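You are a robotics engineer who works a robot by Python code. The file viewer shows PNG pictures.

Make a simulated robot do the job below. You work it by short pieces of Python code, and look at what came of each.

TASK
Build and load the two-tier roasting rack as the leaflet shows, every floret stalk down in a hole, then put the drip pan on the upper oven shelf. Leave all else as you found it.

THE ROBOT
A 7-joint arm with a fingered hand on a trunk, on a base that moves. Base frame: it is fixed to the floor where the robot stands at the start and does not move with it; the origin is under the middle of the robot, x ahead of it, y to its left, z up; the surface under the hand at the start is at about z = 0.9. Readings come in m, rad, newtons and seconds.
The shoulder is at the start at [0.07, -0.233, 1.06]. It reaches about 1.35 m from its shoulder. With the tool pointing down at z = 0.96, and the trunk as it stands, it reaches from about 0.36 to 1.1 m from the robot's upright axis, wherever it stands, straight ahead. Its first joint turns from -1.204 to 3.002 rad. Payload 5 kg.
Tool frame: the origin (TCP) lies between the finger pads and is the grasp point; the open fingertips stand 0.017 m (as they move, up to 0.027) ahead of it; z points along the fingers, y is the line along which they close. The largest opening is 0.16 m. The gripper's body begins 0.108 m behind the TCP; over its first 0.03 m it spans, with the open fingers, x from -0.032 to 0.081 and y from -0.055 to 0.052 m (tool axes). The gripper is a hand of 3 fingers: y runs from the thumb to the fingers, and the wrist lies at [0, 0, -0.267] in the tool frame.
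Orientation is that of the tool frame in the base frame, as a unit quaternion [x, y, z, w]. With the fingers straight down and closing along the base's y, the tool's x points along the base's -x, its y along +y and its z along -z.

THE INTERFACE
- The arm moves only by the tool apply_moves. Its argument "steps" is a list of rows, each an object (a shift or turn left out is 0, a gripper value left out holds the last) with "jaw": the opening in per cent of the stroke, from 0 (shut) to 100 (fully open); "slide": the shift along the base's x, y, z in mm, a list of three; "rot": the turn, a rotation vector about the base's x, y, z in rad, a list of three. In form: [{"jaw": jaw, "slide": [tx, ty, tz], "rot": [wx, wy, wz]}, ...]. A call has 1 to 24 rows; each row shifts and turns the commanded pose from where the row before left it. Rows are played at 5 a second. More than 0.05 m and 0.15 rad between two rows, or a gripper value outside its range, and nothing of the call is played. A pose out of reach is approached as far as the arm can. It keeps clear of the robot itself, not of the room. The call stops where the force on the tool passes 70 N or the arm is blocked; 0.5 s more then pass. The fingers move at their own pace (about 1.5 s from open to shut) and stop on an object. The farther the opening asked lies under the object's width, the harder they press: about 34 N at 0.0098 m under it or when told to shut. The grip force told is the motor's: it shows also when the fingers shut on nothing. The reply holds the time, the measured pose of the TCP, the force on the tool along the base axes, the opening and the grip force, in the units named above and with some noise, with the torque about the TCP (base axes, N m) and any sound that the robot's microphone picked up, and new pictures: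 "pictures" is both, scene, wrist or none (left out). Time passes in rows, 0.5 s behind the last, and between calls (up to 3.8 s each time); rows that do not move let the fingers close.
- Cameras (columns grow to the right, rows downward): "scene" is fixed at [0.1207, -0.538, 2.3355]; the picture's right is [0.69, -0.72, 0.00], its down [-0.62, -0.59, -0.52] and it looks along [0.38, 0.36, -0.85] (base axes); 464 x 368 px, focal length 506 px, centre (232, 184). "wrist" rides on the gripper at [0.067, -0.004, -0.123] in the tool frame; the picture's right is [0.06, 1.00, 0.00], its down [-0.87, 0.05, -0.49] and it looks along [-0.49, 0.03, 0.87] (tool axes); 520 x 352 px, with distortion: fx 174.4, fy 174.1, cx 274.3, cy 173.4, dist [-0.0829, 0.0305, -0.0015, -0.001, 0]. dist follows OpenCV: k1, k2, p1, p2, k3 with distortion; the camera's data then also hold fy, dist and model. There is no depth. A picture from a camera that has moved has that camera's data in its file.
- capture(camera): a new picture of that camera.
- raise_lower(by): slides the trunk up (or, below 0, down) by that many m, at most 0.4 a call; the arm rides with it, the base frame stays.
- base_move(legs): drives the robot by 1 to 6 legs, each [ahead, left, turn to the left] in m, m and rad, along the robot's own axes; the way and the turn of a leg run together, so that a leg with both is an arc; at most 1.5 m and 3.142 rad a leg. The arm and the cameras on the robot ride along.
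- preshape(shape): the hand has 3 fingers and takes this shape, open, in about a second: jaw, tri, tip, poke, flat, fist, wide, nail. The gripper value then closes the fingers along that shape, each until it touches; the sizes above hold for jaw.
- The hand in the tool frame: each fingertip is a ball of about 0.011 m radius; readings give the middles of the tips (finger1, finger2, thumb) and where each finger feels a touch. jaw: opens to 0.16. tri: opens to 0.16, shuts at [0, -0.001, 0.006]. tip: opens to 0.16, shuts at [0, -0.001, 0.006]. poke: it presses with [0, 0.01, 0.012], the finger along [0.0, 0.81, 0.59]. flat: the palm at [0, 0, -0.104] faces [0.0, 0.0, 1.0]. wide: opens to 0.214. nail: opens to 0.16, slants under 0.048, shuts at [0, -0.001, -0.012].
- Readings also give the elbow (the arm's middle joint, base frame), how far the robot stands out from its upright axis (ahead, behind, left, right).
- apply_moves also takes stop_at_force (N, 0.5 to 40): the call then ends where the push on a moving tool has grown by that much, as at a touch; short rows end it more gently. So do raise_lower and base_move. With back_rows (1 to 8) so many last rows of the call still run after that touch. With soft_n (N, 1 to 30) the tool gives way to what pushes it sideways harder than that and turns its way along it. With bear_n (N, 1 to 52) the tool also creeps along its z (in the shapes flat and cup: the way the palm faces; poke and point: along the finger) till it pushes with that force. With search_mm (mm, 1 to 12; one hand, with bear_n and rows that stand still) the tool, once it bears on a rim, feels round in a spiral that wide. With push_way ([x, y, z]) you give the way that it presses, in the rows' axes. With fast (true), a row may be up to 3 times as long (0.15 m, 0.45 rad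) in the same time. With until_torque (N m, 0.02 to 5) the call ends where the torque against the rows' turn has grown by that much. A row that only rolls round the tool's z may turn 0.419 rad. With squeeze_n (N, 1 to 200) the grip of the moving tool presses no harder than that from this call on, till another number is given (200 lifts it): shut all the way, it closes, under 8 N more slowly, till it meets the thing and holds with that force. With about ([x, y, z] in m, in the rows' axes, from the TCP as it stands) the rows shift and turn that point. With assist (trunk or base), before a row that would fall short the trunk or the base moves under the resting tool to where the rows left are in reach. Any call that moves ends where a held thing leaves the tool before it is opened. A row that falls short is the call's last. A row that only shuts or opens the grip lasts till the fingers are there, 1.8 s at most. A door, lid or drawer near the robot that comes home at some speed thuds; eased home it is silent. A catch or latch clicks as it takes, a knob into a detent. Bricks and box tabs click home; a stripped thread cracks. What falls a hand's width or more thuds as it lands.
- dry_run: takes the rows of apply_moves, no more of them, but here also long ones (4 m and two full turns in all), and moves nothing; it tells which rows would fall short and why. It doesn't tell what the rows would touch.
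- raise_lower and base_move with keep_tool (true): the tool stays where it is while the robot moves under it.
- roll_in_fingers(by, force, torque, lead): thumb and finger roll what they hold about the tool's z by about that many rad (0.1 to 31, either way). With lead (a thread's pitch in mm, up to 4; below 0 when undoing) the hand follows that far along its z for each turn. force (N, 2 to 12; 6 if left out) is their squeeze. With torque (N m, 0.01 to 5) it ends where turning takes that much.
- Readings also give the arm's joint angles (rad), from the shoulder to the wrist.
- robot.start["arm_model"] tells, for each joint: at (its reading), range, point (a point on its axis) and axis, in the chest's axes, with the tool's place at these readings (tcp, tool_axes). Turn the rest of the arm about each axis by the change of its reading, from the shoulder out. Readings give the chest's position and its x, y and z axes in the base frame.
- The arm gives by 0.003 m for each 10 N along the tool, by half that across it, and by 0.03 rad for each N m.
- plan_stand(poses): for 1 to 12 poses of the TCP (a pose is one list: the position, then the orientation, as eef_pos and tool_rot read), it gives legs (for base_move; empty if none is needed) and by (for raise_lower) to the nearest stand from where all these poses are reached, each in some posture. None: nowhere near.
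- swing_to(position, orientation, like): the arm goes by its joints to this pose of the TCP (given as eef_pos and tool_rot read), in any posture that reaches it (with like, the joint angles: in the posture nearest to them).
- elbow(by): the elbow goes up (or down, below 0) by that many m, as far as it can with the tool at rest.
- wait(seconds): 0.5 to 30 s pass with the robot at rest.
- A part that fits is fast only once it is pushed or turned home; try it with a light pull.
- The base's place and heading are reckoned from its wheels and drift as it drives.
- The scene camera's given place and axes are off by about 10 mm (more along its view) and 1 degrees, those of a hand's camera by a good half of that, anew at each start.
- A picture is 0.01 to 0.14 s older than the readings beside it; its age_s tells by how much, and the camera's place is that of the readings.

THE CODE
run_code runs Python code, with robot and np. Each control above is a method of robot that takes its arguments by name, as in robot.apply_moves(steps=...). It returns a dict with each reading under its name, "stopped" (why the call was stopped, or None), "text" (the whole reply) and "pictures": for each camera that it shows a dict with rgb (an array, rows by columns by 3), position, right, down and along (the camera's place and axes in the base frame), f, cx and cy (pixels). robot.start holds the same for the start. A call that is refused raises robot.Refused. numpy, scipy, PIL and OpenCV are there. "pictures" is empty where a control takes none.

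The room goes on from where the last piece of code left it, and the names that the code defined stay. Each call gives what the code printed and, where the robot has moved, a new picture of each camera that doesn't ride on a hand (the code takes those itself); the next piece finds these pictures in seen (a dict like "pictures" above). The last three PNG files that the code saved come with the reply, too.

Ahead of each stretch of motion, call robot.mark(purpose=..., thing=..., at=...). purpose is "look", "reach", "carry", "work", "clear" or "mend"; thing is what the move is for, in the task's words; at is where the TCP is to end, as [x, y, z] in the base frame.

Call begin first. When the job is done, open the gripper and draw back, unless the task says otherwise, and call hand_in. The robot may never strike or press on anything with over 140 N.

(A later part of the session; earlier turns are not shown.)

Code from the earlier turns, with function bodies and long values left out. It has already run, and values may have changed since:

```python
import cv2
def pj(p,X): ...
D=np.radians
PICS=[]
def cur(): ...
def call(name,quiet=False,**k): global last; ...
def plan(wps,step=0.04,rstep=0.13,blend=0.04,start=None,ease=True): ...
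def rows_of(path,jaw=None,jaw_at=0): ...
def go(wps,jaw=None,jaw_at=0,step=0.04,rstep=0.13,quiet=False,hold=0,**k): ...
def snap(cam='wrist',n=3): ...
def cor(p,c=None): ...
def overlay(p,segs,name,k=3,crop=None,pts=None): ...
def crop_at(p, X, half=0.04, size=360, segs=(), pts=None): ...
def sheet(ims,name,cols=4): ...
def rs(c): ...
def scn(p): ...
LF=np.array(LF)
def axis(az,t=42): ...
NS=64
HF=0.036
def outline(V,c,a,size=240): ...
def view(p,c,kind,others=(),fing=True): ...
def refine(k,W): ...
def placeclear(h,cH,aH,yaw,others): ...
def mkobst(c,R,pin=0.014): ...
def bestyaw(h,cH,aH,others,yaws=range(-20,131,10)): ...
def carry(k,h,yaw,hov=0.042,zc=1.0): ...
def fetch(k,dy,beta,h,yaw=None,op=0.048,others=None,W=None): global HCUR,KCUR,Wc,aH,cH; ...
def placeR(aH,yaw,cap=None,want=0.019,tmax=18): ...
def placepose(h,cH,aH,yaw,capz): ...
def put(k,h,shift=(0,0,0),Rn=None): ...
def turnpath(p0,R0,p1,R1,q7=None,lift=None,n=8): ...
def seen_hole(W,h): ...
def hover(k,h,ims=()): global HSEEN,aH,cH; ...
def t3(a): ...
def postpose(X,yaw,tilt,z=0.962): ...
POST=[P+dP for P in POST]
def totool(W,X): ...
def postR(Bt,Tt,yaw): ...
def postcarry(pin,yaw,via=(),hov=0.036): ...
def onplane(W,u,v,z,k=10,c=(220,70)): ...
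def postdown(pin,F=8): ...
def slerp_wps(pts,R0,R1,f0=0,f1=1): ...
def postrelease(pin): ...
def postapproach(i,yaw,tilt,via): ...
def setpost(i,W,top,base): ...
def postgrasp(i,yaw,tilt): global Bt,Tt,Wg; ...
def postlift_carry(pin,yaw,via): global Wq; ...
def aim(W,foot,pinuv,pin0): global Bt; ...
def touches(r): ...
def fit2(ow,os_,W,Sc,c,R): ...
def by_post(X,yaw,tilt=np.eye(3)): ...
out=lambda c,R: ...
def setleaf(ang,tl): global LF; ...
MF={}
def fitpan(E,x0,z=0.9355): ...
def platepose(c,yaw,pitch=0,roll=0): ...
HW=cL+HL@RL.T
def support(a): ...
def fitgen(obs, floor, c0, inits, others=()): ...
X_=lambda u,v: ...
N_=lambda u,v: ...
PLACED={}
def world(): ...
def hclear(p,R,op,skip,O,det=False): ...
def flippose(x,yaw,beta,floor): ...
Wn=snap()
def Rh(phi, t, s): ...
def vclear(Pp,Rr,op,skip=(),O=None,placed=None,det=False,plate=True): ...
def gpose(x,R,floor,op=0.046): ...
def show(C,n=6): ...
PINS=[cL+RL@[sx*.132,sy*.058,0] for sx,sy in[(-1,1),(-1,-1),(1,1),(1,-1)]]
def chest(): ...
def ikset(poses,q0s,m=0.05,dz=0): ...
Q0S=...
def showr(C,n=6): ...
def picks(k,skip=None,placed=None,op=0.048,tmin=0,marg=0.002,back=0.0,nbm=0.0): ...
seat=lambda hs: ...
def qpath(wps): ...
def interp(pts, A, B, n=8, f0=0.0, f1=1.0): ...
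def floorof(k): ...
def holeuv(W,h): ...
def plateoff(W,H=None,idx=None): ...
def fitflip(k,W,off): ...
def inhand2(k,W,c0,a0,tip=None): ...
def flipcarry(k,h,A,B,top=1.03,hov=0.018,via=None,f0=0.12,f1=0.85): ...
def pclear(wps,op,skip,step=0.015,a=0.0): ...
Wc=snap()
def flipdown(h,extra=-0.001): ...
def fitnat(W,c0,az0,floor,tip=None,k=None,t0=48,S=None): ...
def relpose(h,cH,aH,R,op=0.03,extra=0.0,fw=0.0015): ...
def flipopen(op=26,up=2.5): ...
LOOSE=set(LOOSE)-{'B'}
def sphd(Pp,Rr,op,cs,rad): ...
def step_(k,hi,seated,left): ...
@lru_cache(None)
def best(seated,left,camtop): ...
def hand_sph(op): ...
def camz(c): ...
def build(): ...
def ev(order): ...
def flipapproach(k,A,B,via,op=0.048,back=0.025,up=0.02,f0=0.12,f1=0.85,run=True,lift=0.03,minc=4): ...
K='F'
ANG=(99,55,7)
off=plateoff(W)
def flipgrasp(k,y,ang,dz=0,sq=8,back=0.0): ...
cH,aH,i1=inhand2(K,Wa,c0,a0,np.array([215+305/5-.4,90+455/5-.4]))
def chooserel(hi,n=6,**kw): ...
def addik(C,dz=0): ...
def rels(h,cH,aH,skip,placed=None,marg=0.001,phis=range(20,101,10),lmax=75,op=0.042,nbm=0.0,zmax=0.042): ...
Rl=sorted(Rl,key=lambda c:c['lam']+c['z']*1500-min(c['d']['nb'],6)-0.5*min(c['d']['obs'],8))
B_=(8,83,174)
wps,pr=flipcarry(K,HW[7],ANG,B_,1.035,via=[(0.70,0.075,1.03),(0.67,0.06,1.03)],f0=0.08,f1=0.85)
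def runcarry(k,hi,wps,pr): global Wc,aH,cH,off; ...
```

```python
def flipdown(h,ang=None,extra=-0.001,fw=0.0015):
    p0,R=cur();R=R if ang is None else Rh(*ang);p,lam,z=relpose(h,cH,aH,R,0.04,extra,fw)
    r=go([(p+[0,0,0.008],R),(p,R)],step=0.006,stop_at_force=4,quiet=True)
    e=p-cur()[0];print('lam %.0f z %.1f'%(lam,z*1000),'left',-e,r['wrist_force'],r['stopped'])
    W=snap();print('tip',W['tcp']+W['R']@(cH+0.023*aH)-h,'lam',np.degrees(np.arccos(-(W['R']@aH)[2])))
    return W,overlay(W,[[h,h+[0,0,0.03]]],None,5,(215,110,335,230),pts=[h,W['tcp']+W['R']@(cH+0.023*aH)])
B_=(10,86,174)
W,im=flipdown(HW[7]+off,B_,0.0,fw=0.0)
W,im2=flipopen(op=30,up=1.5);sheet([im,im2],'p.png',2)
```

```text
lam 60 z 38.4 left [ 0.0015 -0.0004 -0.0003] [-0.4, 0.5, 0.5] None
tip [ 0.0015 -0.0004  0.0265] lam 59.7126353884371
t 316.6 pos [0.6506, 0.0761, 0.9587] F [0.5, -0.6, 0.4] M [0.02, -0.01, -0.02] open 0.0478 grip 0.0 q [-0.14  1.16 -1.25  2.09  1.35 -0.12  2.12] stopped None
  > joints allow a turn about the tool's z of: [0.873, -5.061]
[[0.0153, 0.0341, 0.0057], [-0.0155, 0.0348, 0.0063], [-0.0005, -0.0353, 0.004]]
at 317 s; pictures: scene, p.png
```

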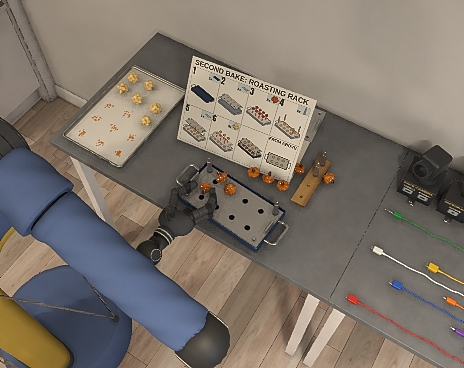

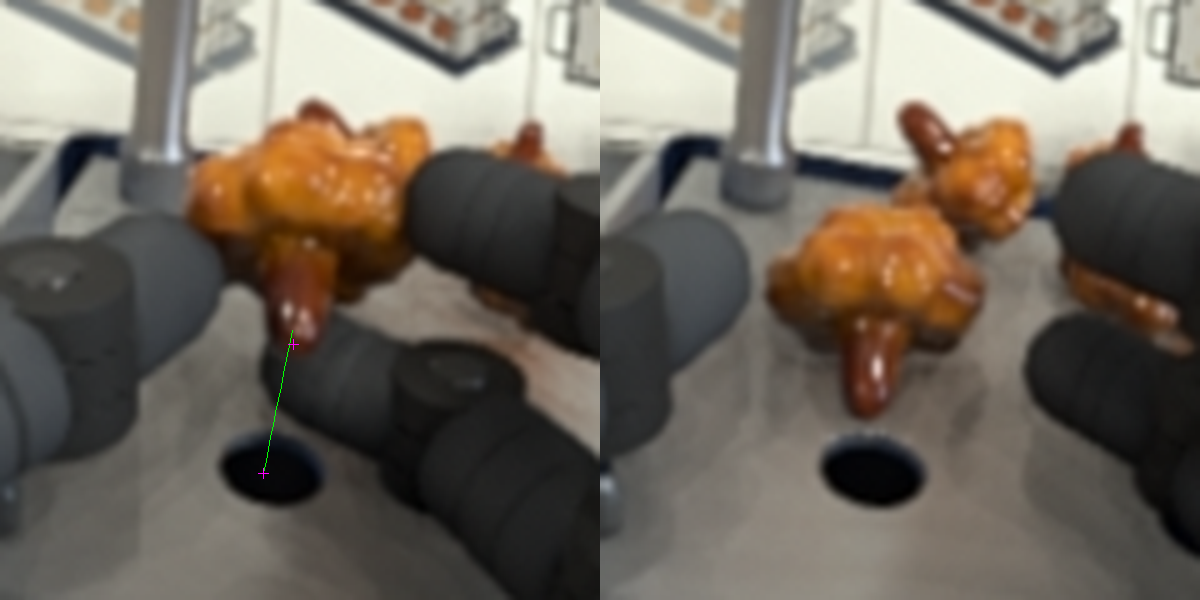

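```python
off=plateoff(W);H=HW[7]+off
x,i3=fitnat(W,H+[0.03,0.003,0.019],-170,H[2],np.array([215+270/5-.4,110+397/5-.4]),K);print('tip-h',x[:3]+0.023*axis(*x[3:])-H)
def repinch(k,x,ang=None,zt=None,op=0.046):
    global cH,aH
    p0,R=cur();R=R if ang is None else Rh(*ang);a=axis(*x[3:]);p=x[:3]+0.0025*a-R@np.array([-0.006,0,0.0057]);t=op/2+0.011
    low=(p+np.array([[0.015,t,0.006],[-0.015,t,0.006],[0,-t,0.006],[-0.015,0.026,0.006]])@R.T)[:,2].min()-0.011;p[2]+=max(0,0.9312+0.001-low)
    print('to',p,{q:round(v[0]*1000) for q,v in vclear(p[None],R[None],op,[k]).items()})
    robot.mark(purpose='mend',thing='glazed floret',at=[float(v) for v in p])
    r=go([(p,R)],jaw=op/0.0016,step=0.008,rstep=0.06,quiet=True,stop_at_force=5)
    r=call('apply_moves',steps=[{'jaw':0}]*6,squeeze_n=8);print(r['fingertips'])
    W=snap();cH,aH,i1=inhand2(k,W,totool(W,x[:3]),W['R'].T@a);return W,i1
W,i1=repinch(K,x)
sheet([cv2.resize(i3,(600,600)),cv2.resize(i1,(600,600)),overlay(W,[],None,5,(215,110,335,230),pts=[H])],'p.png',3)
print(W['tcp']+W['R']@(cH+0.023*aH)-H)
```

```text
holes [1, 7] offset mm [-1.8  0.4  0.5] res px 0.5
fit [   0.6707    0.0826    0.9501 -165.3194   51.8467] tip [0.6532 0.078  0.9359]
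tip-h [0.0154 0.0045 0.0048]
to [0.6635 0.0818 0.9558] {'floor': 2, 'leaf': 143, 'obs': -6, 'nb': 22}
t 319.8 pos [0.663, 0.0808, 0.9557] F [0.3, 0.5, 0.4] M [0.0, 0.03, -0.01] open 0.0279 grip 4.6 q [-0.21  1.14 -1.12  2.08  1.28 -0.12  2.12] stopped None
  > mean force: [0.03, -0.19, 0.26]
  > touch: [[0.0061, 0.0078, 0.0071], [-0.0131, 0.0182, 0.007], [-0.0054, -0.0198, 0.0055]]
  > joints allow a turn about the tool's z of: [0.873, -5.061]
[[0.0144, 0.0105, 0.0062], [-0.0148, 0.0265, 0.0063], [0.0, -0.0291, 0.0043]]
in hand [-0.0063 -0.0003  0.0073] [-0.6326 -0.0205 -0.7742] gamma -141 was [-0.0049 -0.001   0.0075] [-0.6742 -0.009  -0.7385]
[0.0137 0.0038 0.0045]
at 320 s; pictures: scene, p.png
```

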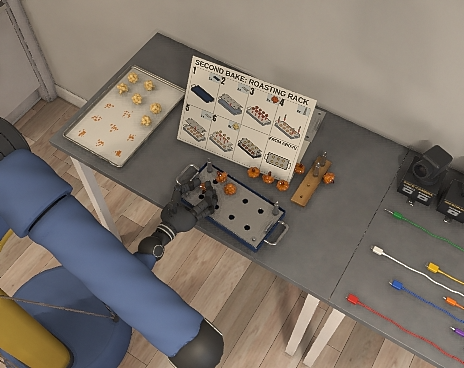

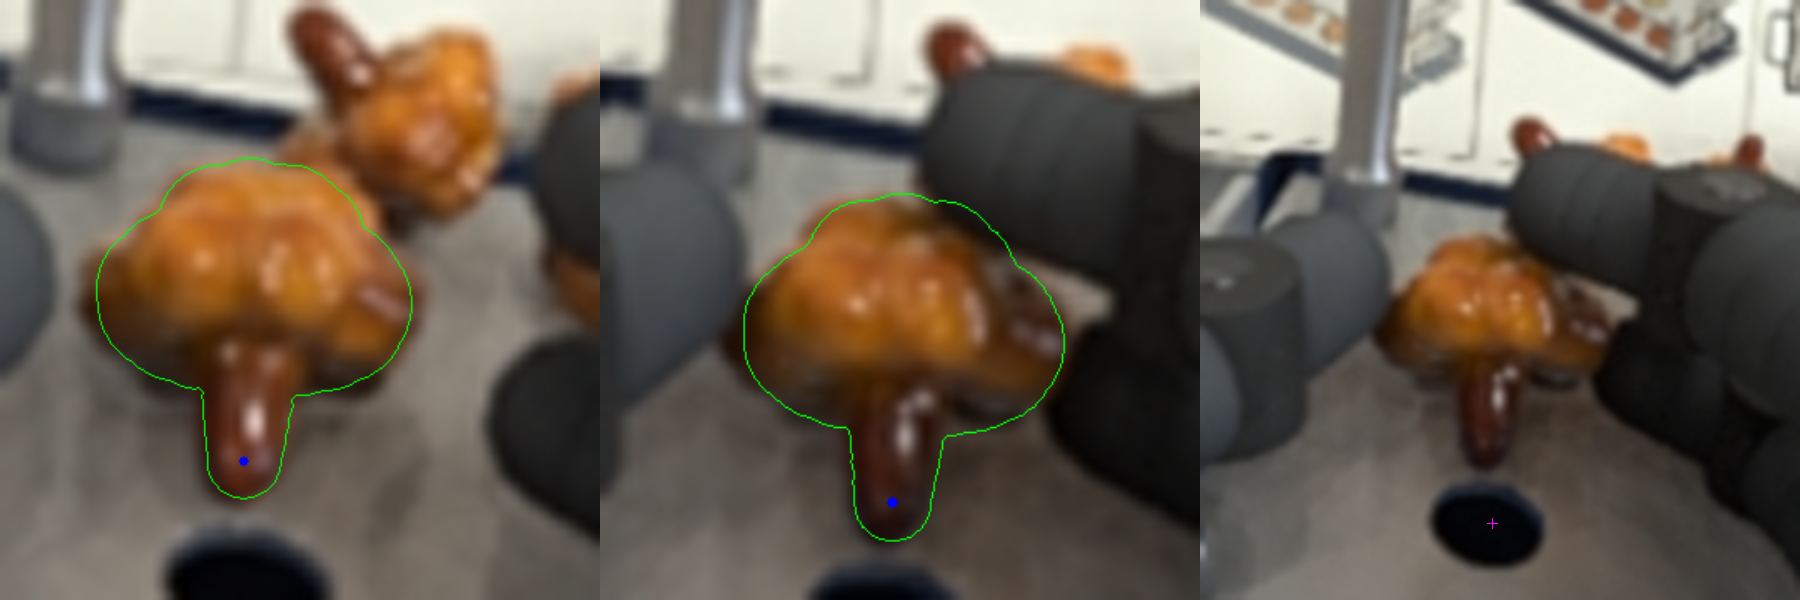

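```python
def slidein(W,h,fw=0.0005):
    u=W['R']@aH;u[2]=0;u/=np.linalg.norm(u);d=h-fw*u-(W['tcp']+W['R']@(cH+0.023*aH));d[2]=0;n=max(2,int(np.linalg.norm(d)/0.006)+1)
    rows=[{'slide':[float(v) for v in d*1000/n+[0,0,1.3 if i==0 else 0]]} for i in range(n)]+[{'slide':[0,0,-1.0]}]
    r=call('apply_moves',steps=rows,quiet=True);W=snap();s=seen_hole(W,h);s=h if s is None else s
    e=W['tcp']+W['R']@(cH+0.023*aH)-s;print('tip off',e,r['wrist_force']);return W,e,overlay(W,[],None,5,(215,110,335,230),pts=[s])
s=seen_hole(W,H);print(s-H)
W,e,im=slidein(W,s)
if np.linalg.norm(e[:2])<0.0025:
    W,im2=flipopen(op=27,up=2.5);sheet([im,im2],'p.png',2)
else: sheet([im],'p.png',1)
```

```text
[-0.0008  0.0006  0.    ]
tip off [-0.0053 -0.0014  0.005 ] [-0.1, 0.4, 2.2]
at 321 s; pictures: scene, p.png
```

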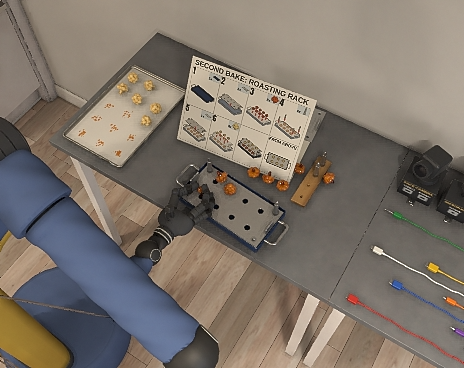

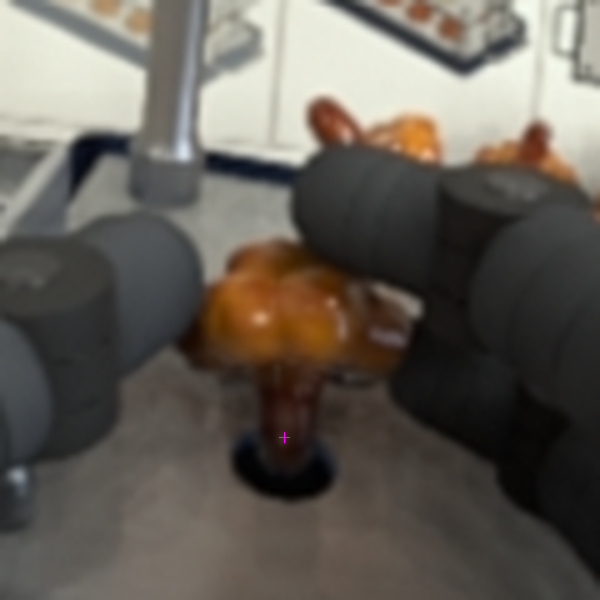

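```python
def slidein(W,h,fw=0.0005):
    u=W['R']@aH;u[2]=0;u/=np.linalg.norm(u);d=h-fw*u-(W['tcp']+W['R']@(cH+0.023*aH));d[2]=0;n=max(2,int(np.linalg.norm(d)/0.006)+1)
    rows=[{'slide':[float(v) for v in d*1000/n+[0,0,1.3 if i==0 else 0]]} for i in range(n)]+[{'slide':[0,0,-1.0]}]
    r=call('apply_moves',steps=rows,quiet=True);W=snap()
    e=W['tcp']+W['R']@(cH+0.023*aH)-h;print('tip off',e,r['wrist_force']);return W,e,overlay(W,[],None,5,(215,110,335,230),pts=[h])
W,im2=flipopen(op=27,up=2.5);sheet([im,im2],'p.png',2)
```

```text
t 322.8 pos [0.6486, 0.0784, 0.9591] F [-0.5, 0.2, 0.3] M [0.0, 0.03, 0.0] open 0.0431 grip 0.0 q [-0.28  1.13 -1.06  2.1   1.28 -0.1   2.1 ] stopped None
  > joints allow a turn about the tool's z of: [0.873, -5.061]
[[0.015, 0.0335, 0.0067], [-0.0149, 0.0319, 0.0074], [-0.0002, -0.034, 0.0043]]
at 323 s; pictures: scene, p.png
```

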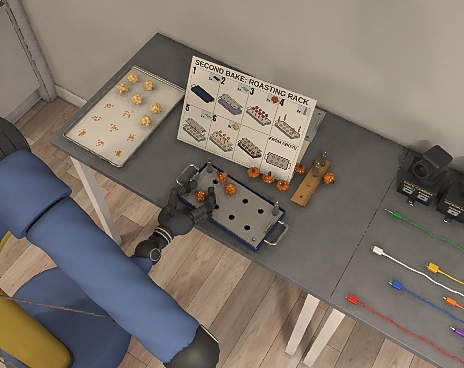

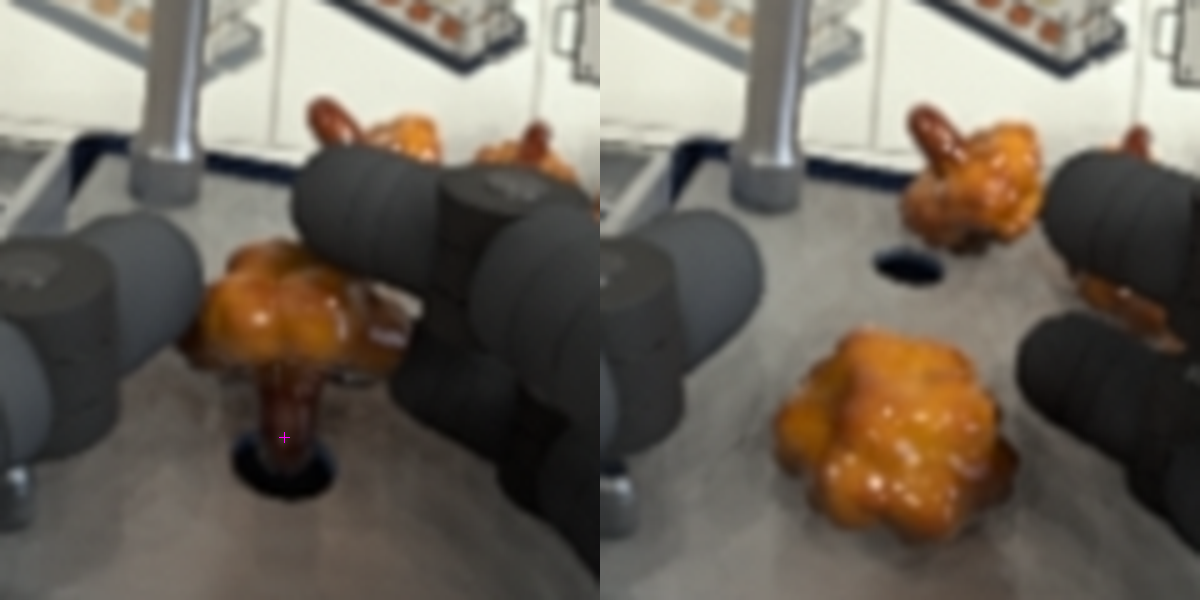

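```python
LOOSE.discard('F');PLACED['F']=HW[7]+[0,0,0.008]
y,im=fitflip('D',W,np.zeros(3))
K='D';ANG=(102,42,6)
W=flipapproach(K,B_,ANG,[(0.67,0.06,1.025),(0.715,0.04,1.025)],f0=0.03,f1=0.85,lift=0.025)
off=plateoff(W);y,i0=fitflip(K,W,off);sheet([im,i0],'c.png',2);overlay(W,[],'w.png',2,pts=list(HW)+[MF[j][:3] for j in LOOSE])
```

```text
D [  0.7281   0.0648   0.9463  98.4719 139.8046] -> [  0.7269   0.0694   0.9459  98.1776 132.8202]
way {'floor': (33, 14), 'leaf': (82, 98), 'obs': (20, 0), 'nb': (11, 22)} in {'floor': 2, 'leaf': 62, 'obs': 4, 'nb': 6} up 3.5 aH [-0.9886  0.064  -0.1366] every row is in reach
t 329.7 pos [0.7335, 0.0483, 0.9954] F [-0.1, -0.3, -0.2] M [0.01, 0.02, -0.01] open 0.0469 grip 0.0 q [ 0.24  1.3  -0.45  1.75 -1.23  0.4  -1.2 ] stopped None
  > joints allow a turn about the tool's z of: [4.189, -1.745]
holes [5] offset mm [ 1.6 -2.2 -0.8] res px 0.1
D [  0.7297   0.0627   0.9454  98.4719 139.8046] -> [  0.7321   0.0629   0.9455  93.0564 136.8652]
at 330 s; pictures: scene, c.png, w.png
```

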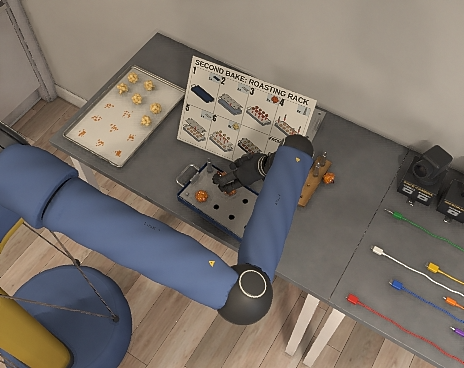

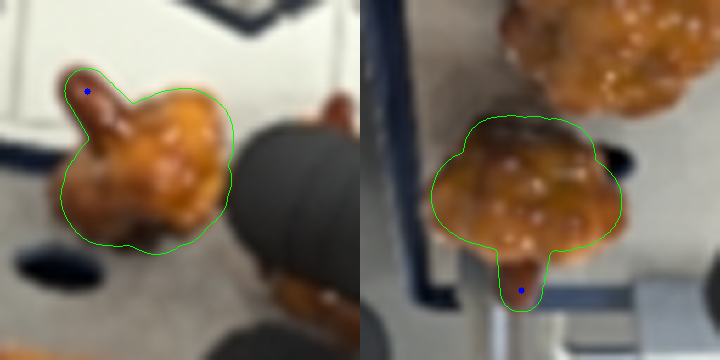

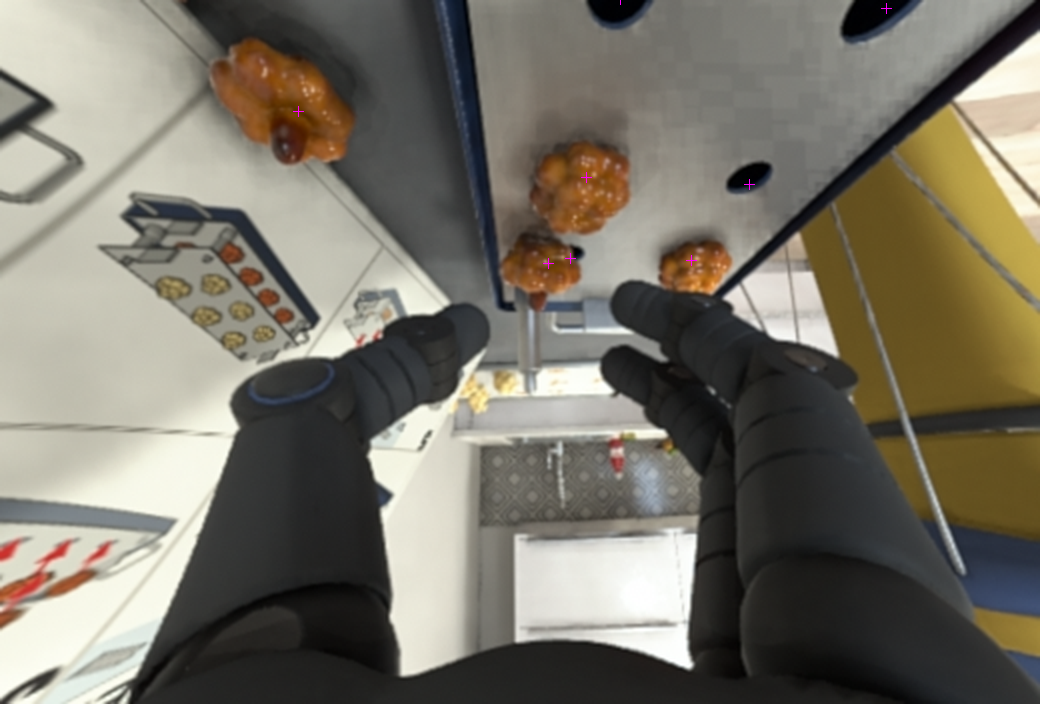

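```python
y=np.array([0.7315,0.0675,0.946,96,136]);MF[K]=y
Wa,c0,a0=flipgrasp(K,y,ANG)
cH,aH,i1=inhand2(K,Wa,c0,a0);sheet([cv2.resize(i1,(600,600)),overlay(Wa,[],None,5,(215,90,335,210))],'p.png',2)
Rl=chooserel(6,6,nbm=0.002)
```

```text
err [0.0001 0.0005 0.0011] F [1.0, 0.2, 0.2] None
t 333.2 pos [0.7329, 0.0643, 0.958] F [-0.9, 0.2, -0.9] M [-0.03, -0.02, -0.01] open 0.0249 grip 6.1 q [ 0.24  1.24 -0.48  1.73 -1.22  0.36 -1.23] stopped None
  > touch: [[0.0123, 0.0166, 0.0091], [-0.0075, 0.016, 0.0087], [0.0026, -0.0162, 0.0066]]
  > joints allow a turn about the tool's z of: [4.189, -1.745]
[[0.0144, 0.0233, 0.0065], [-0.0152, 0.0194, 0.0047], [-0.0004, -0.0252, 0.0053]]
in hand [0.0071 0.0016 0.0076] [-0.9991 -0.0406  0.013 ] gamma -89 was [0.0055 0.0002 0.0075] [-0.997   0.0249 -0.0739]
hole 6
   50 45 164 lam 46 z 23.0 {'floor': 1, 'leaf': 86, 'obs': 11, 'nb': 6} [ 1.58  1.56 -2.41  2.13 -0.06 -0.12  2.4 ]
   50 40 164 lam 51 z 21.9 {'floor': 1, 'leaf': 83, 'obs': 10, 'nb': 10} [ 1.59  1.54 -2.36  2.15 -0.2  -0.17  2.46]
   50 40 168 lam 50 z 22.2 {'floor': 2, 'leaf': 83, 'obs': 10, 'nb': 11} [ 1.59  1.54 -2.35  2.14 -0.2  -0.17  2.53]
   60 40 168 lam 50 z 22.2 {'floor': 2, 'leaf': 82, 'obs': 8, 'nb': 7} [ 1.58  1.53 -2.31  2.09 -0.28 -0.02  2.42]
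   50 45 168 lam 45 z 23.6 {'floor': 2, 'leaf': 85, 'obs': 10, 'nb': 8} [ 1.58  1.56 -2.4   2.13 -0.07 -0.12  2.47]
   40 45 164 lam 46 z 23.0 {'floor': 1, 'leaf': 87, 'obs': 6, 'nb': 6} [ 1.59  1.54 -2.47  2.18  0.04 -0.29  2.5 ]
at 333 s; pictures: scene, p.png
```

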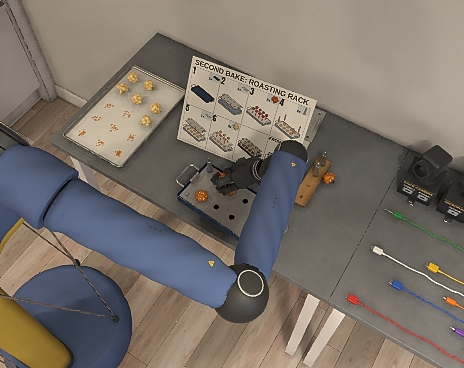

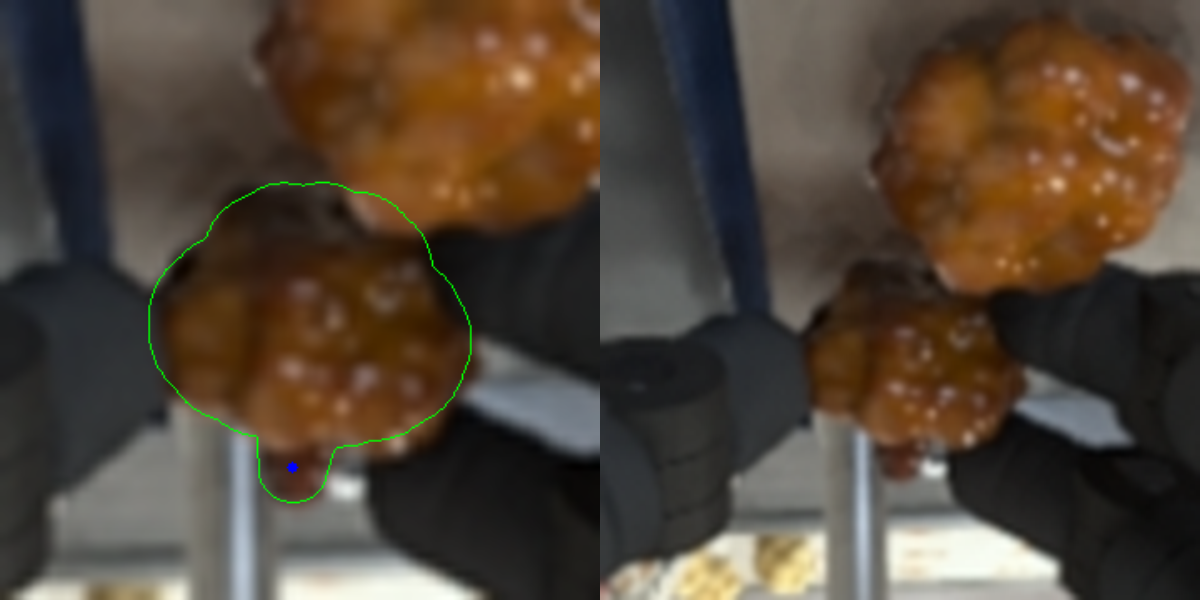

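```python
B_=(50,47,166)
wps,pr=flipcarry(K,HW[6],ANG,B_,1.025,via=[(0.725,0.06,1.02),(0.712,0.07,1.02)],f0=0.05,f1=0.82);pc=pclear(wps,0.03,K,a=0.08);print(pc)
assert min(v[0] for v in pc.values())>7
runcarry(K,6,wps,pr)
```

```text
{'floor': (3, 0), 'leaf': (65, 0), 'obs': (5, 0), 'nb': (2, 0)} ik 0.0 [ 0.18  1.59 -1.01  2.15 -0.03 -0.09  2.44] lam 44 every row is in reach
{'floor': (20, 97), 'leaf': (80, 0), 'obs': (17, 97), 'nb': (19, 0)}
t 339.6 pos [0.711, 0.0909, 0.9706] F [0.5, 0.5, -0.2] M [0.01, 0.0, 0.01] open 0.0239 grip 5.5 q [-0.52  0.88  0.34  2.13 -0.9  -0.21  2.2 ] stopped None
  > touch: [[0.0118, 0.0165, 0.0086], [-0.0066, 0.0143, 0.0084], [0.0026, -0.0158, 0.0072]]
  > joints allow a turn about the tool's z of: [0.873, -5.411]
[[0.0152, 0.0241, 0.0063], [-0.0145, 0.0196, 0.0059], [-0.0004, -0.0252, 0.0053]]
holes [5, 6] offset mm [-1.   1.1 -1.2] res px 0.5
in hand [0.0073 0.0011 0.0074] [-0.9965 -0.0752  0.0356] gamma -88 was [0.0071 0.0016 0.0075] [-0.9991 -0.0406  0.013 ]
at 340 s; pictures: scene, p.png, w.png
```

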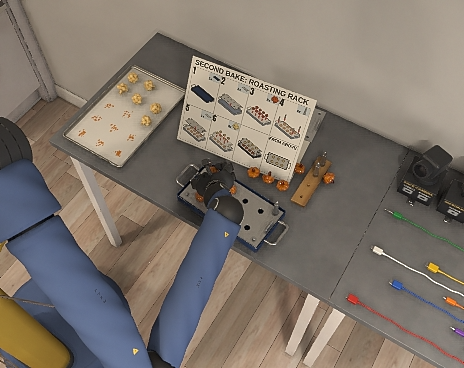

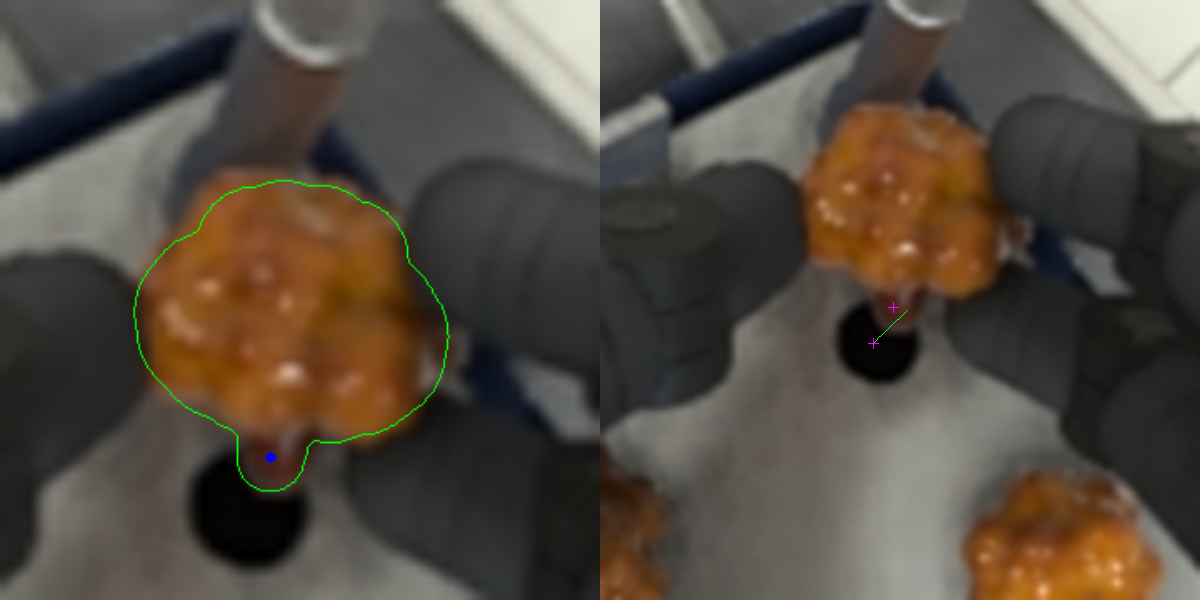

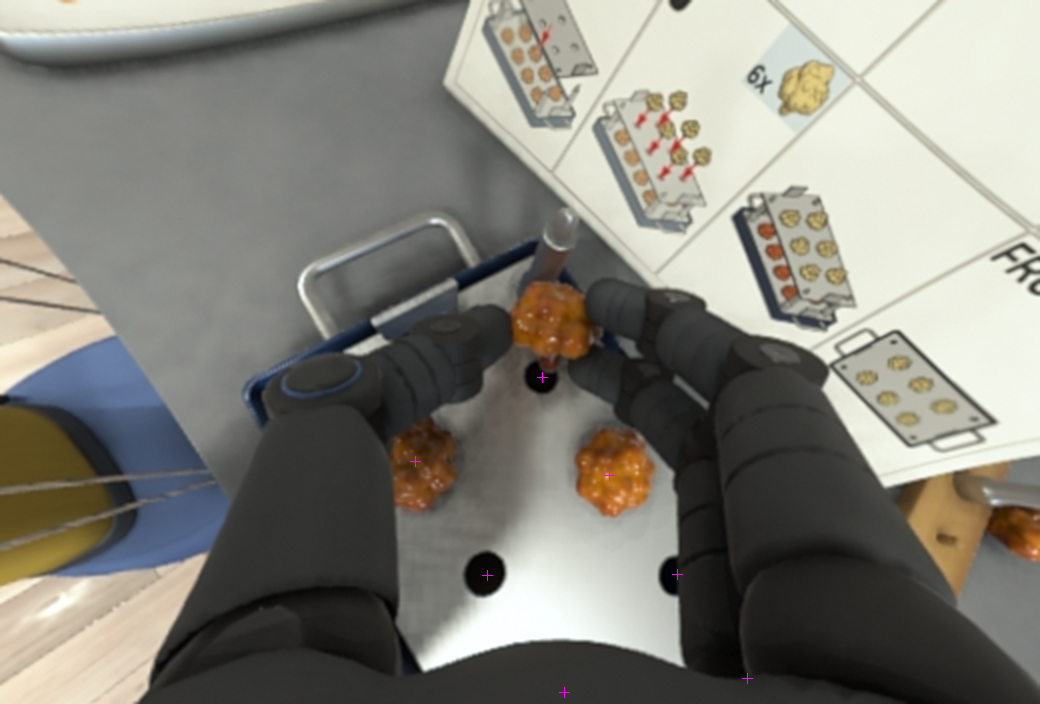

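```python
s=seen_hole(Wc,HW[6]);print(s-HW[6]);H=HW[6]+np.r_[(off[:2]+(s-HW[6])[:2])/2,0]
W,im=flipdown(H,None,-0.0005,fw=0.001)
W,im2=flipopen(op=27,up=2.0);sheet([im,im2],'p.png',2)
```

```text
[-0.001   0.0006  0.    ]
lam 42 z 23.5 left [ 0.0002 -0.0002 -0.0003] [0.1, 0.1, 0.1] None
tip [0.0006 0.0006 0.0061] lam 42.048772125005264
t 342.3 pos [0.7121, 0.0911, 0.9546] F [0.4, 0.2, 0.4] M [0.02, 0.0, 0.04] open 0.0417 grip 0.1 q [-0.52  0.87  0.32  2.11 -0.89 -0.21  2.16] stopped None
  > joints allow a turn about the tool's z of: [0.873, -5.411]
[[0.015, 0.0317, 0.0071], [-0.0145, 0.0321, 0.0058], [0.0002, -0.0341, 0.0052]]
at 342 s; pictures: scene, p.png
```

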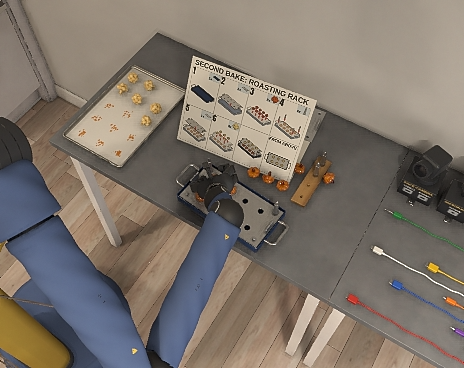

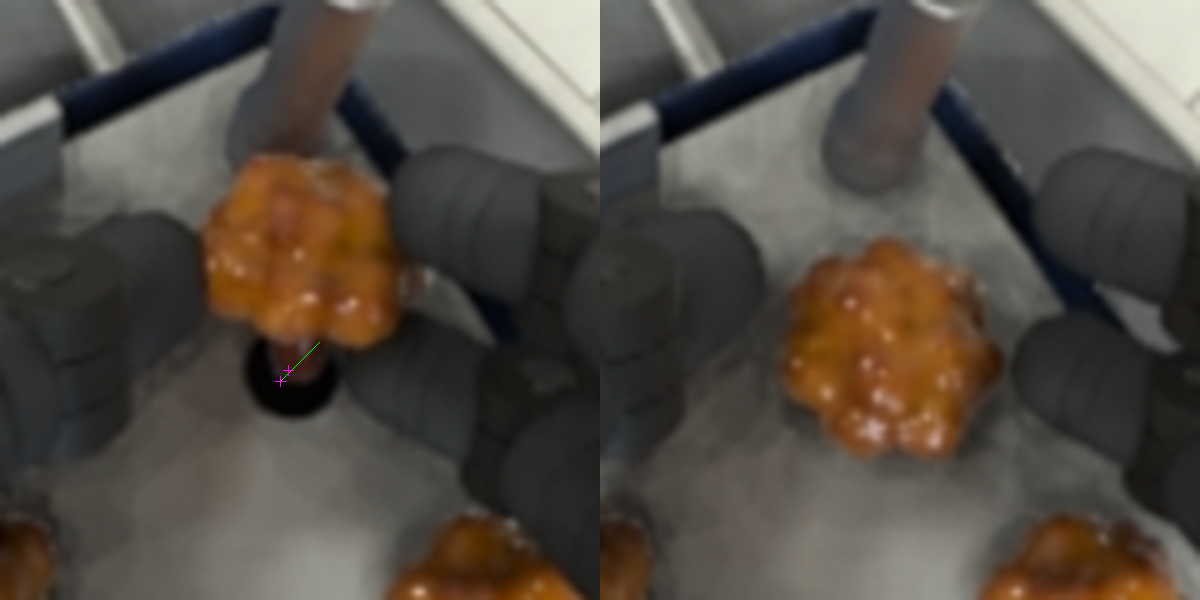

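```python
LOOSE.discard('D');PLACED['D']=HW[6]+[0,0,0.008]
iB=[i for i,p in enumerate(PICS) if np.linalg.norm(p['tcp']-[0.7322,-0.0122,0.9945])<0.002][0];WB=PICS[iB];print(iB,len(PICS))
Sn=snap('scene',4);ims=[]
for k in 'ACEG':
    row=[]
    for p in [WB,PICS[iB+1],Wn,Sn]:
        V=view(p,MF[k][:3],'r');row.append(outline(V,MF[k][:3],axis(*MF[k][3:]),280))
    ims+=row
sheet(ims,'c.png',4)
```

```text
81 103
at 342 s; pictures: c.png
```

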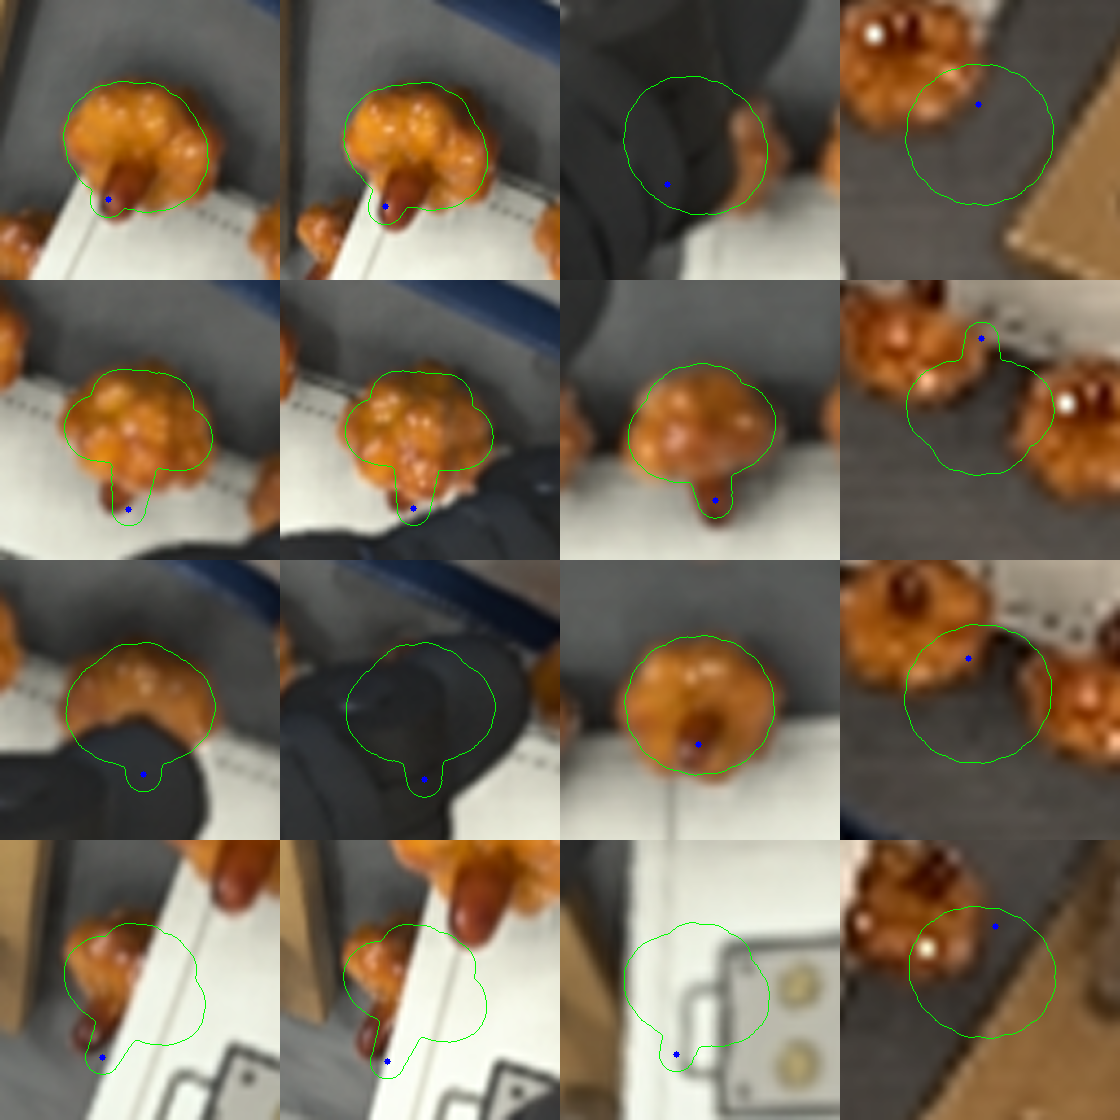

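```python
def croppx(p,c,u,v,size=280):
    V=crop_at(p,c,HF,NS);X=c+((u+.5)/size*2-1)*HF*V['right']+((v+.5)/size*2-1)*HF*V['down'];return pj(cor(p) if 'dist' in p else p,X)[0]
SnC=scn(Sn)
c=MF['A'][:3];oth=[MF['C'][:3],MF['G'][:3]]
xA,i1=fitgen([(WB,croppx(WB,c,119,196),1),(PICS[iB+1],croppx(PICS[iB+1],c,397-280,210),1),(Wn,None,0.7)],0.9,c,[(150,165),(90,170),(-150,170)],oth)
c=MF['C'][:3];oth=[MF['A'][:3],MF['E'][:3]]
xC,i2=fitgen([(WB,croppx(WB,c,117,498-280),1),(PICS[iB+1],croppx(PICS[iB+1],c,402-280,497-280),0.7),(Wn,croppx(Wn,c,715-560,507-280),1)],0.9,c,[(40,140),(20,135)],oth)
sheet(i1+i2,'c.png',3)
MF['A']=xA;MF['C']=xC
for k,sk in (('A','A'),('C','AC')):
    C=picks(k,sk,tmin=20,marg=0.001,nbm=0.004,back=0.002);print(k,len(C));show(sorted([c for c in C if c['g']<0],key=lambda c:-c['g']),8)
```

```text
[  0.8586  -0.0833   0.9134 173.9371 168.6649] [(array([174., 169.]), 238), (array([-186.,  169.]), 238), (array([174., 169.]), 238)]
[  0.8447  -0.0319   0.9165  23.6919 119.7072] [(array([ 24., 120.]), 91), (array([ 24., 120.]), 91)]
A 16
   70 40 8 g -144 ay 0.27 up 3.9 {'floor': 2, 'leaf': 1, 'obs': 4, 'nb': 6}
   70 35 8 g -149 ay 0.26 up 3.2 {'floor': 2, 'leaf': 1, 'obs': 7, 'nb': 4}
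   60 35 0 g -150 ay 0.18 up 6.0 {'floor': 2, 'leaf': 4, 'obs': 1, 'nb': 2}
   60 35 8 g -151 ay 0.25 up 3.2 {'floor': 2, 'leaf': 7, 'obs': 2, 'nb': 0}
   70 30 8 g -154 ay 0.25 up 2.5 {'floor': 2, 'leaf': 1, 'obs': 9, 'nb': 2}
   60 30 0 g -155 ay 0.18 up 4.9 {'floor': 2, 'leaf': 4, 'obs': 7, 'nb': 1}
   60 30 8 g -156 ay 0.24 up 2.5 {'floor': 2, 'leaf': 7, 'obs': 6, 'nb': -2}
   70 25 8 g -159 ay 0.24 up 1.7 {'floor': 2, 'leaf': 1, 'obs': 10, 'nb': 1}
C 7
   20 40 0 g -80 ay 0.06 up 5.4 {'floor': 2, 'leaf': 9, 'obs': 10, 'nb': -3}
   30 40 0 g -80 ay -0.10 up 5.4 {'floor': 2, 'leaf': 7, 'obs': 5, 'nb': -2}
   30 40 8 g -80 ay 0.04 up 2.4 {'floor': 2, 'leaf': 7, 'obs': 1, 'nb': -1}
   20 35 0 g -85 ay 0.06 up 4.4 {'floor': 2, 'leaf': 8, 'obs': 13, 'nb': -2}
   30 35 8 g -85 ay 0.04 up 1.7 {'floor': 2, 'leaf': 7, 'obs': 11, 'nb': -2}
   40 35 16 g -86 ay 0.03 up 1.3 {'floor': 2, 'leaf': 4, 'obs': 1, 'nb': 0}
   40 30 16 g -91 ay 0.03 up 0.6 {'floor': 2, 'leaf': 4, 'obs': 4, 'nb': -2}
at 342 s; pictures: c.png
```

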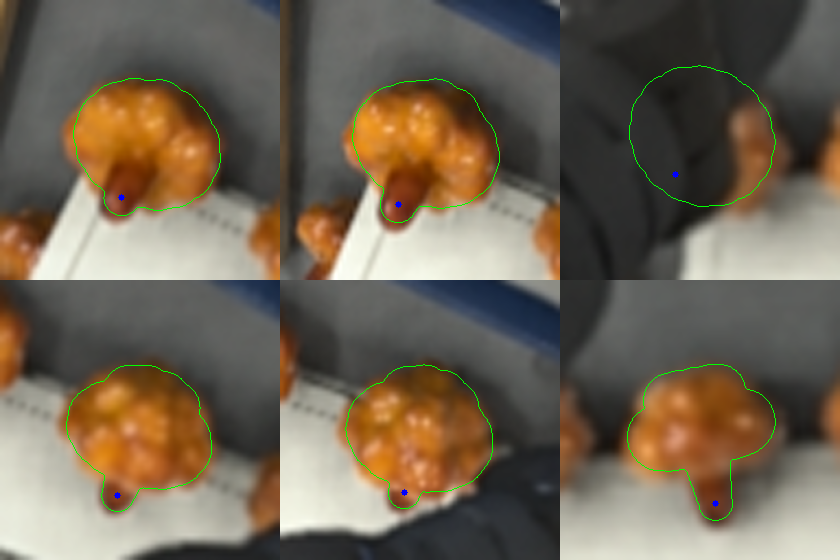

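```python
K='A'
for ANG in [(66,40,8),(68,42,8),(65,38,6)]:
    flipapproach(K,B_,ANG,[(0.73,0.04,1.05),(0.81,-0.08,1.05),(0.838,-0.115,1.0)],run=False,f0=0.03,f1=0.7,back=0.03,up=0.015,op=0.046)
R=Rh(66,40,8);p,u=gpose(MF[K],R,0.9005)
wps=interp([cur()[0],(0.73,0.04,1.05),(0.81,-0.08,1.05),(0.838,-0.115,1.0),p],B_,(66,40,8),12,0.03,0.6);Qs,em=qpath(wps);print(np.round(Qs[::4],2),em)
```

```text
way {'floor': (29, 97), 'leaf': (31, 97), 'obs': (-1, 97), 'nb': (23, 0)} in {'floor': 2, 'leaf': 1, 'obs': -2, 'nb': 2} up 3.9 aH [-0.5522  0.2664 -0.79  ] every row is in reach
way {'floor': (28, 97), 'leaf': (30, 97), 'obs': (-2, 97), 'nb': (23, 0)} in {'floor': 2, 'leaf': 0, 'obs': -4, 'nb': 4} up 4.2 aH [-0.5837  0.2729 -0.7648] every row is in reach
way {'floor': (29, 97), 'leaf': (31, 97), 'obs': (1, 97), 'nb': (22, 0)} in {'floor': 2, 'leaf': 1, 'obs': 0, 'nb': 2} up 4.4 aH [-0.5309  0.2427 -0.8119] every row is in reach
[[-0.5   0.85  0.32  2.1  -0.91 -0.21  2.15]
 [-0.55  1.02  0.41  2.1  -0.95 -0.07  1.54]
 [-0.56  1.12  0.47  2.05 -1.    0.05  0.85]
 [-0.54  1.23  0.43  1.91 -1.    0.18  0.06]
 [-0.46  1.38  0.27  1.72 -0.95  0.34 -0.71]
 [ 0.13  1.31 -0.45  1.49 -0.85  0.35 -0.83]] 7.106178033000991e-06
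at 342 s; pictures: scene
```

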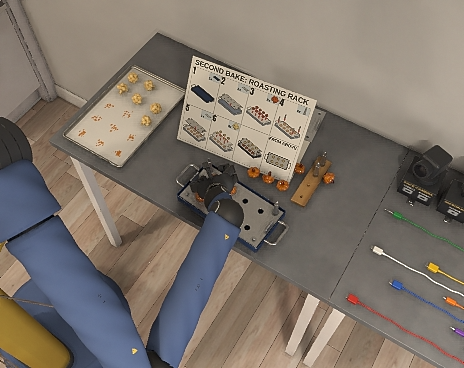

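```python
def tune(k,phis,ts,ss,backs=(0,0.002,0.004),op=0.045,n=8,wg=0.15,nbm=0.003,skip=None,bk=0.015,upv=0.025):
    C=[]
    for f in phis:
        for t in ts:
            for s in ss:
                R=Rh(f,t,s);p0,u=gpose(MF[k],R,floorof(k));aT=R.T@axis(*MF[k][3:])
                for b in backs:
                    p=p0-b*np.array([np.cos(D(f)),np.sin(D(f)),0]);C.append((f,t,s,b,u,aT,R,p))
    Rr=np.array([c[6] for c in C]);Pp=np.array([c[7] for c in C])
    os_=[vclear(Pp+w*(-Rr[:,:,2]*bk+[0,0,upv]),Rr,op,skip or [k]) for w in(0,0.3,0.6,1)];o={q:np.min([x[q] for x in os_],0)*1000 for q in os_[0]}
    g=np.array([np.degrees(np.arctan2(c[5][0],c[5][2])) for c in C])
    sc=np.min([o['floor']+3,o['leaf']+1,o['obs'],o['nb']+nbm*1000,np.full(len(C),5)],0)-wg*np.maximum(np.abs(g),90)-np.array([c[4]*300+c[3]*300+8*abs(c[5][1]) for c in C])
    for i in np.argsort(-sc)[:n]:c=C[i];print(c[:4],'up %.1f g %.0f ay %.2f'%(c[4]*1000,g[i],c[5][1]),{q:round(o[q][i]) for q in o})
tune('A',range(20,91,4),range(30,51,3),(0,4,8))
```

```text
(64, 33, 8, 0.004) up 2.9 g -152 ay 0.25 {'floor': 2, 'leaf': 6, 'obs': 6, 'nb': 3}
(64, 30, 4, 0.004) up 3.7 g -155 ay 0.21 {'floor': 2, 'leaf': 4, 'obs': 8, 'nb': 3}
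(68, 33, 8, 0.004) up 2.9 g -152 ay 0.26 {'floor': 2, 'leaf': 4, 'obs': 6, 'nb': 4}
(60, 30, 0, 0.004) up 4.9 g -155 ay 0.18 {'floor': 2, 'leaf': 5, 'obs': 6, 'nb': 3}
(68, 30, 8, 0.004) up 2.5 g -155 ay 0.25 {'floor': 2, 'leaf': 4, 'obs': 8, 'nb': 3}
(64, 36, 8, 0) up 3.4 g -149 ay 0.26 {'floor': 2, 'leaf': 2, 'obs': 4, 'nb': 0}
(64, 33, 8, 0.002) up 2.9 g -152 ay 0.25 {'floor': 2, 'leaf': 4, 'obs': 7, 'nb': 1}
(64, 30, 8, 0.004) up 2.5 g -155 ay 0.24 {'floor': 2, 'leaf': 6, 'obs': 7, 'nb': 2}
at 342 s; pictures: none, as the robot has not moved
```

```python
ANG=(66,35,8)
W=flipapproach(K,B_,ANG,[(0.73,0.04,1.05),(0.81,-0.07,1.05),(0.842,-0.105,1.01)],f0=0.03,f1=0.7,back=0.015,up=0.03,op=0.046,minc=3)
off=plateoff(W);y,i0=fitflip(K,W,np.zeros(3));sheet([i0],'c.png',1)
overlay(W,[np.r_[LF,LF[:1]],[PINS[2],PINS[2]+[0,0,0.072]]],'w.png',3,pts=list(HW)+[MF[j][:3] for j in LOOSE]+list(POST))
```

```text
way {'floor': (36, 97), 'leaf': (23, 97), 'obs': (15, 97), 'nb': (22, 0)} in {'floor': 2, 'leaf': 1, 'obs': 5, 'nb': 1} up 3.2 aH [-0.4818  0.2565 -0.8379] every row is in reach
t 348.5 pos [0.8525, -0.0953, 0.967] F [-0.6, -0.4, 0.2] M [0.04, 0.0, 0.02] open 0.0449 grip 0.1 q [-0.92  1.8   0.19  1.65 -0.31  0.45 -0.42] stopped None
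  > joints allow a turn about the tool's z of: [3.491, -3.142]
no holes
A [  0.8586  -0.0833   0.9134 173.9371 168.6649] -> [  0.8585  -0.0842   0.9135 178.9646 170.2765]
at 348 s; pictures: scene, c.png, w.png
```

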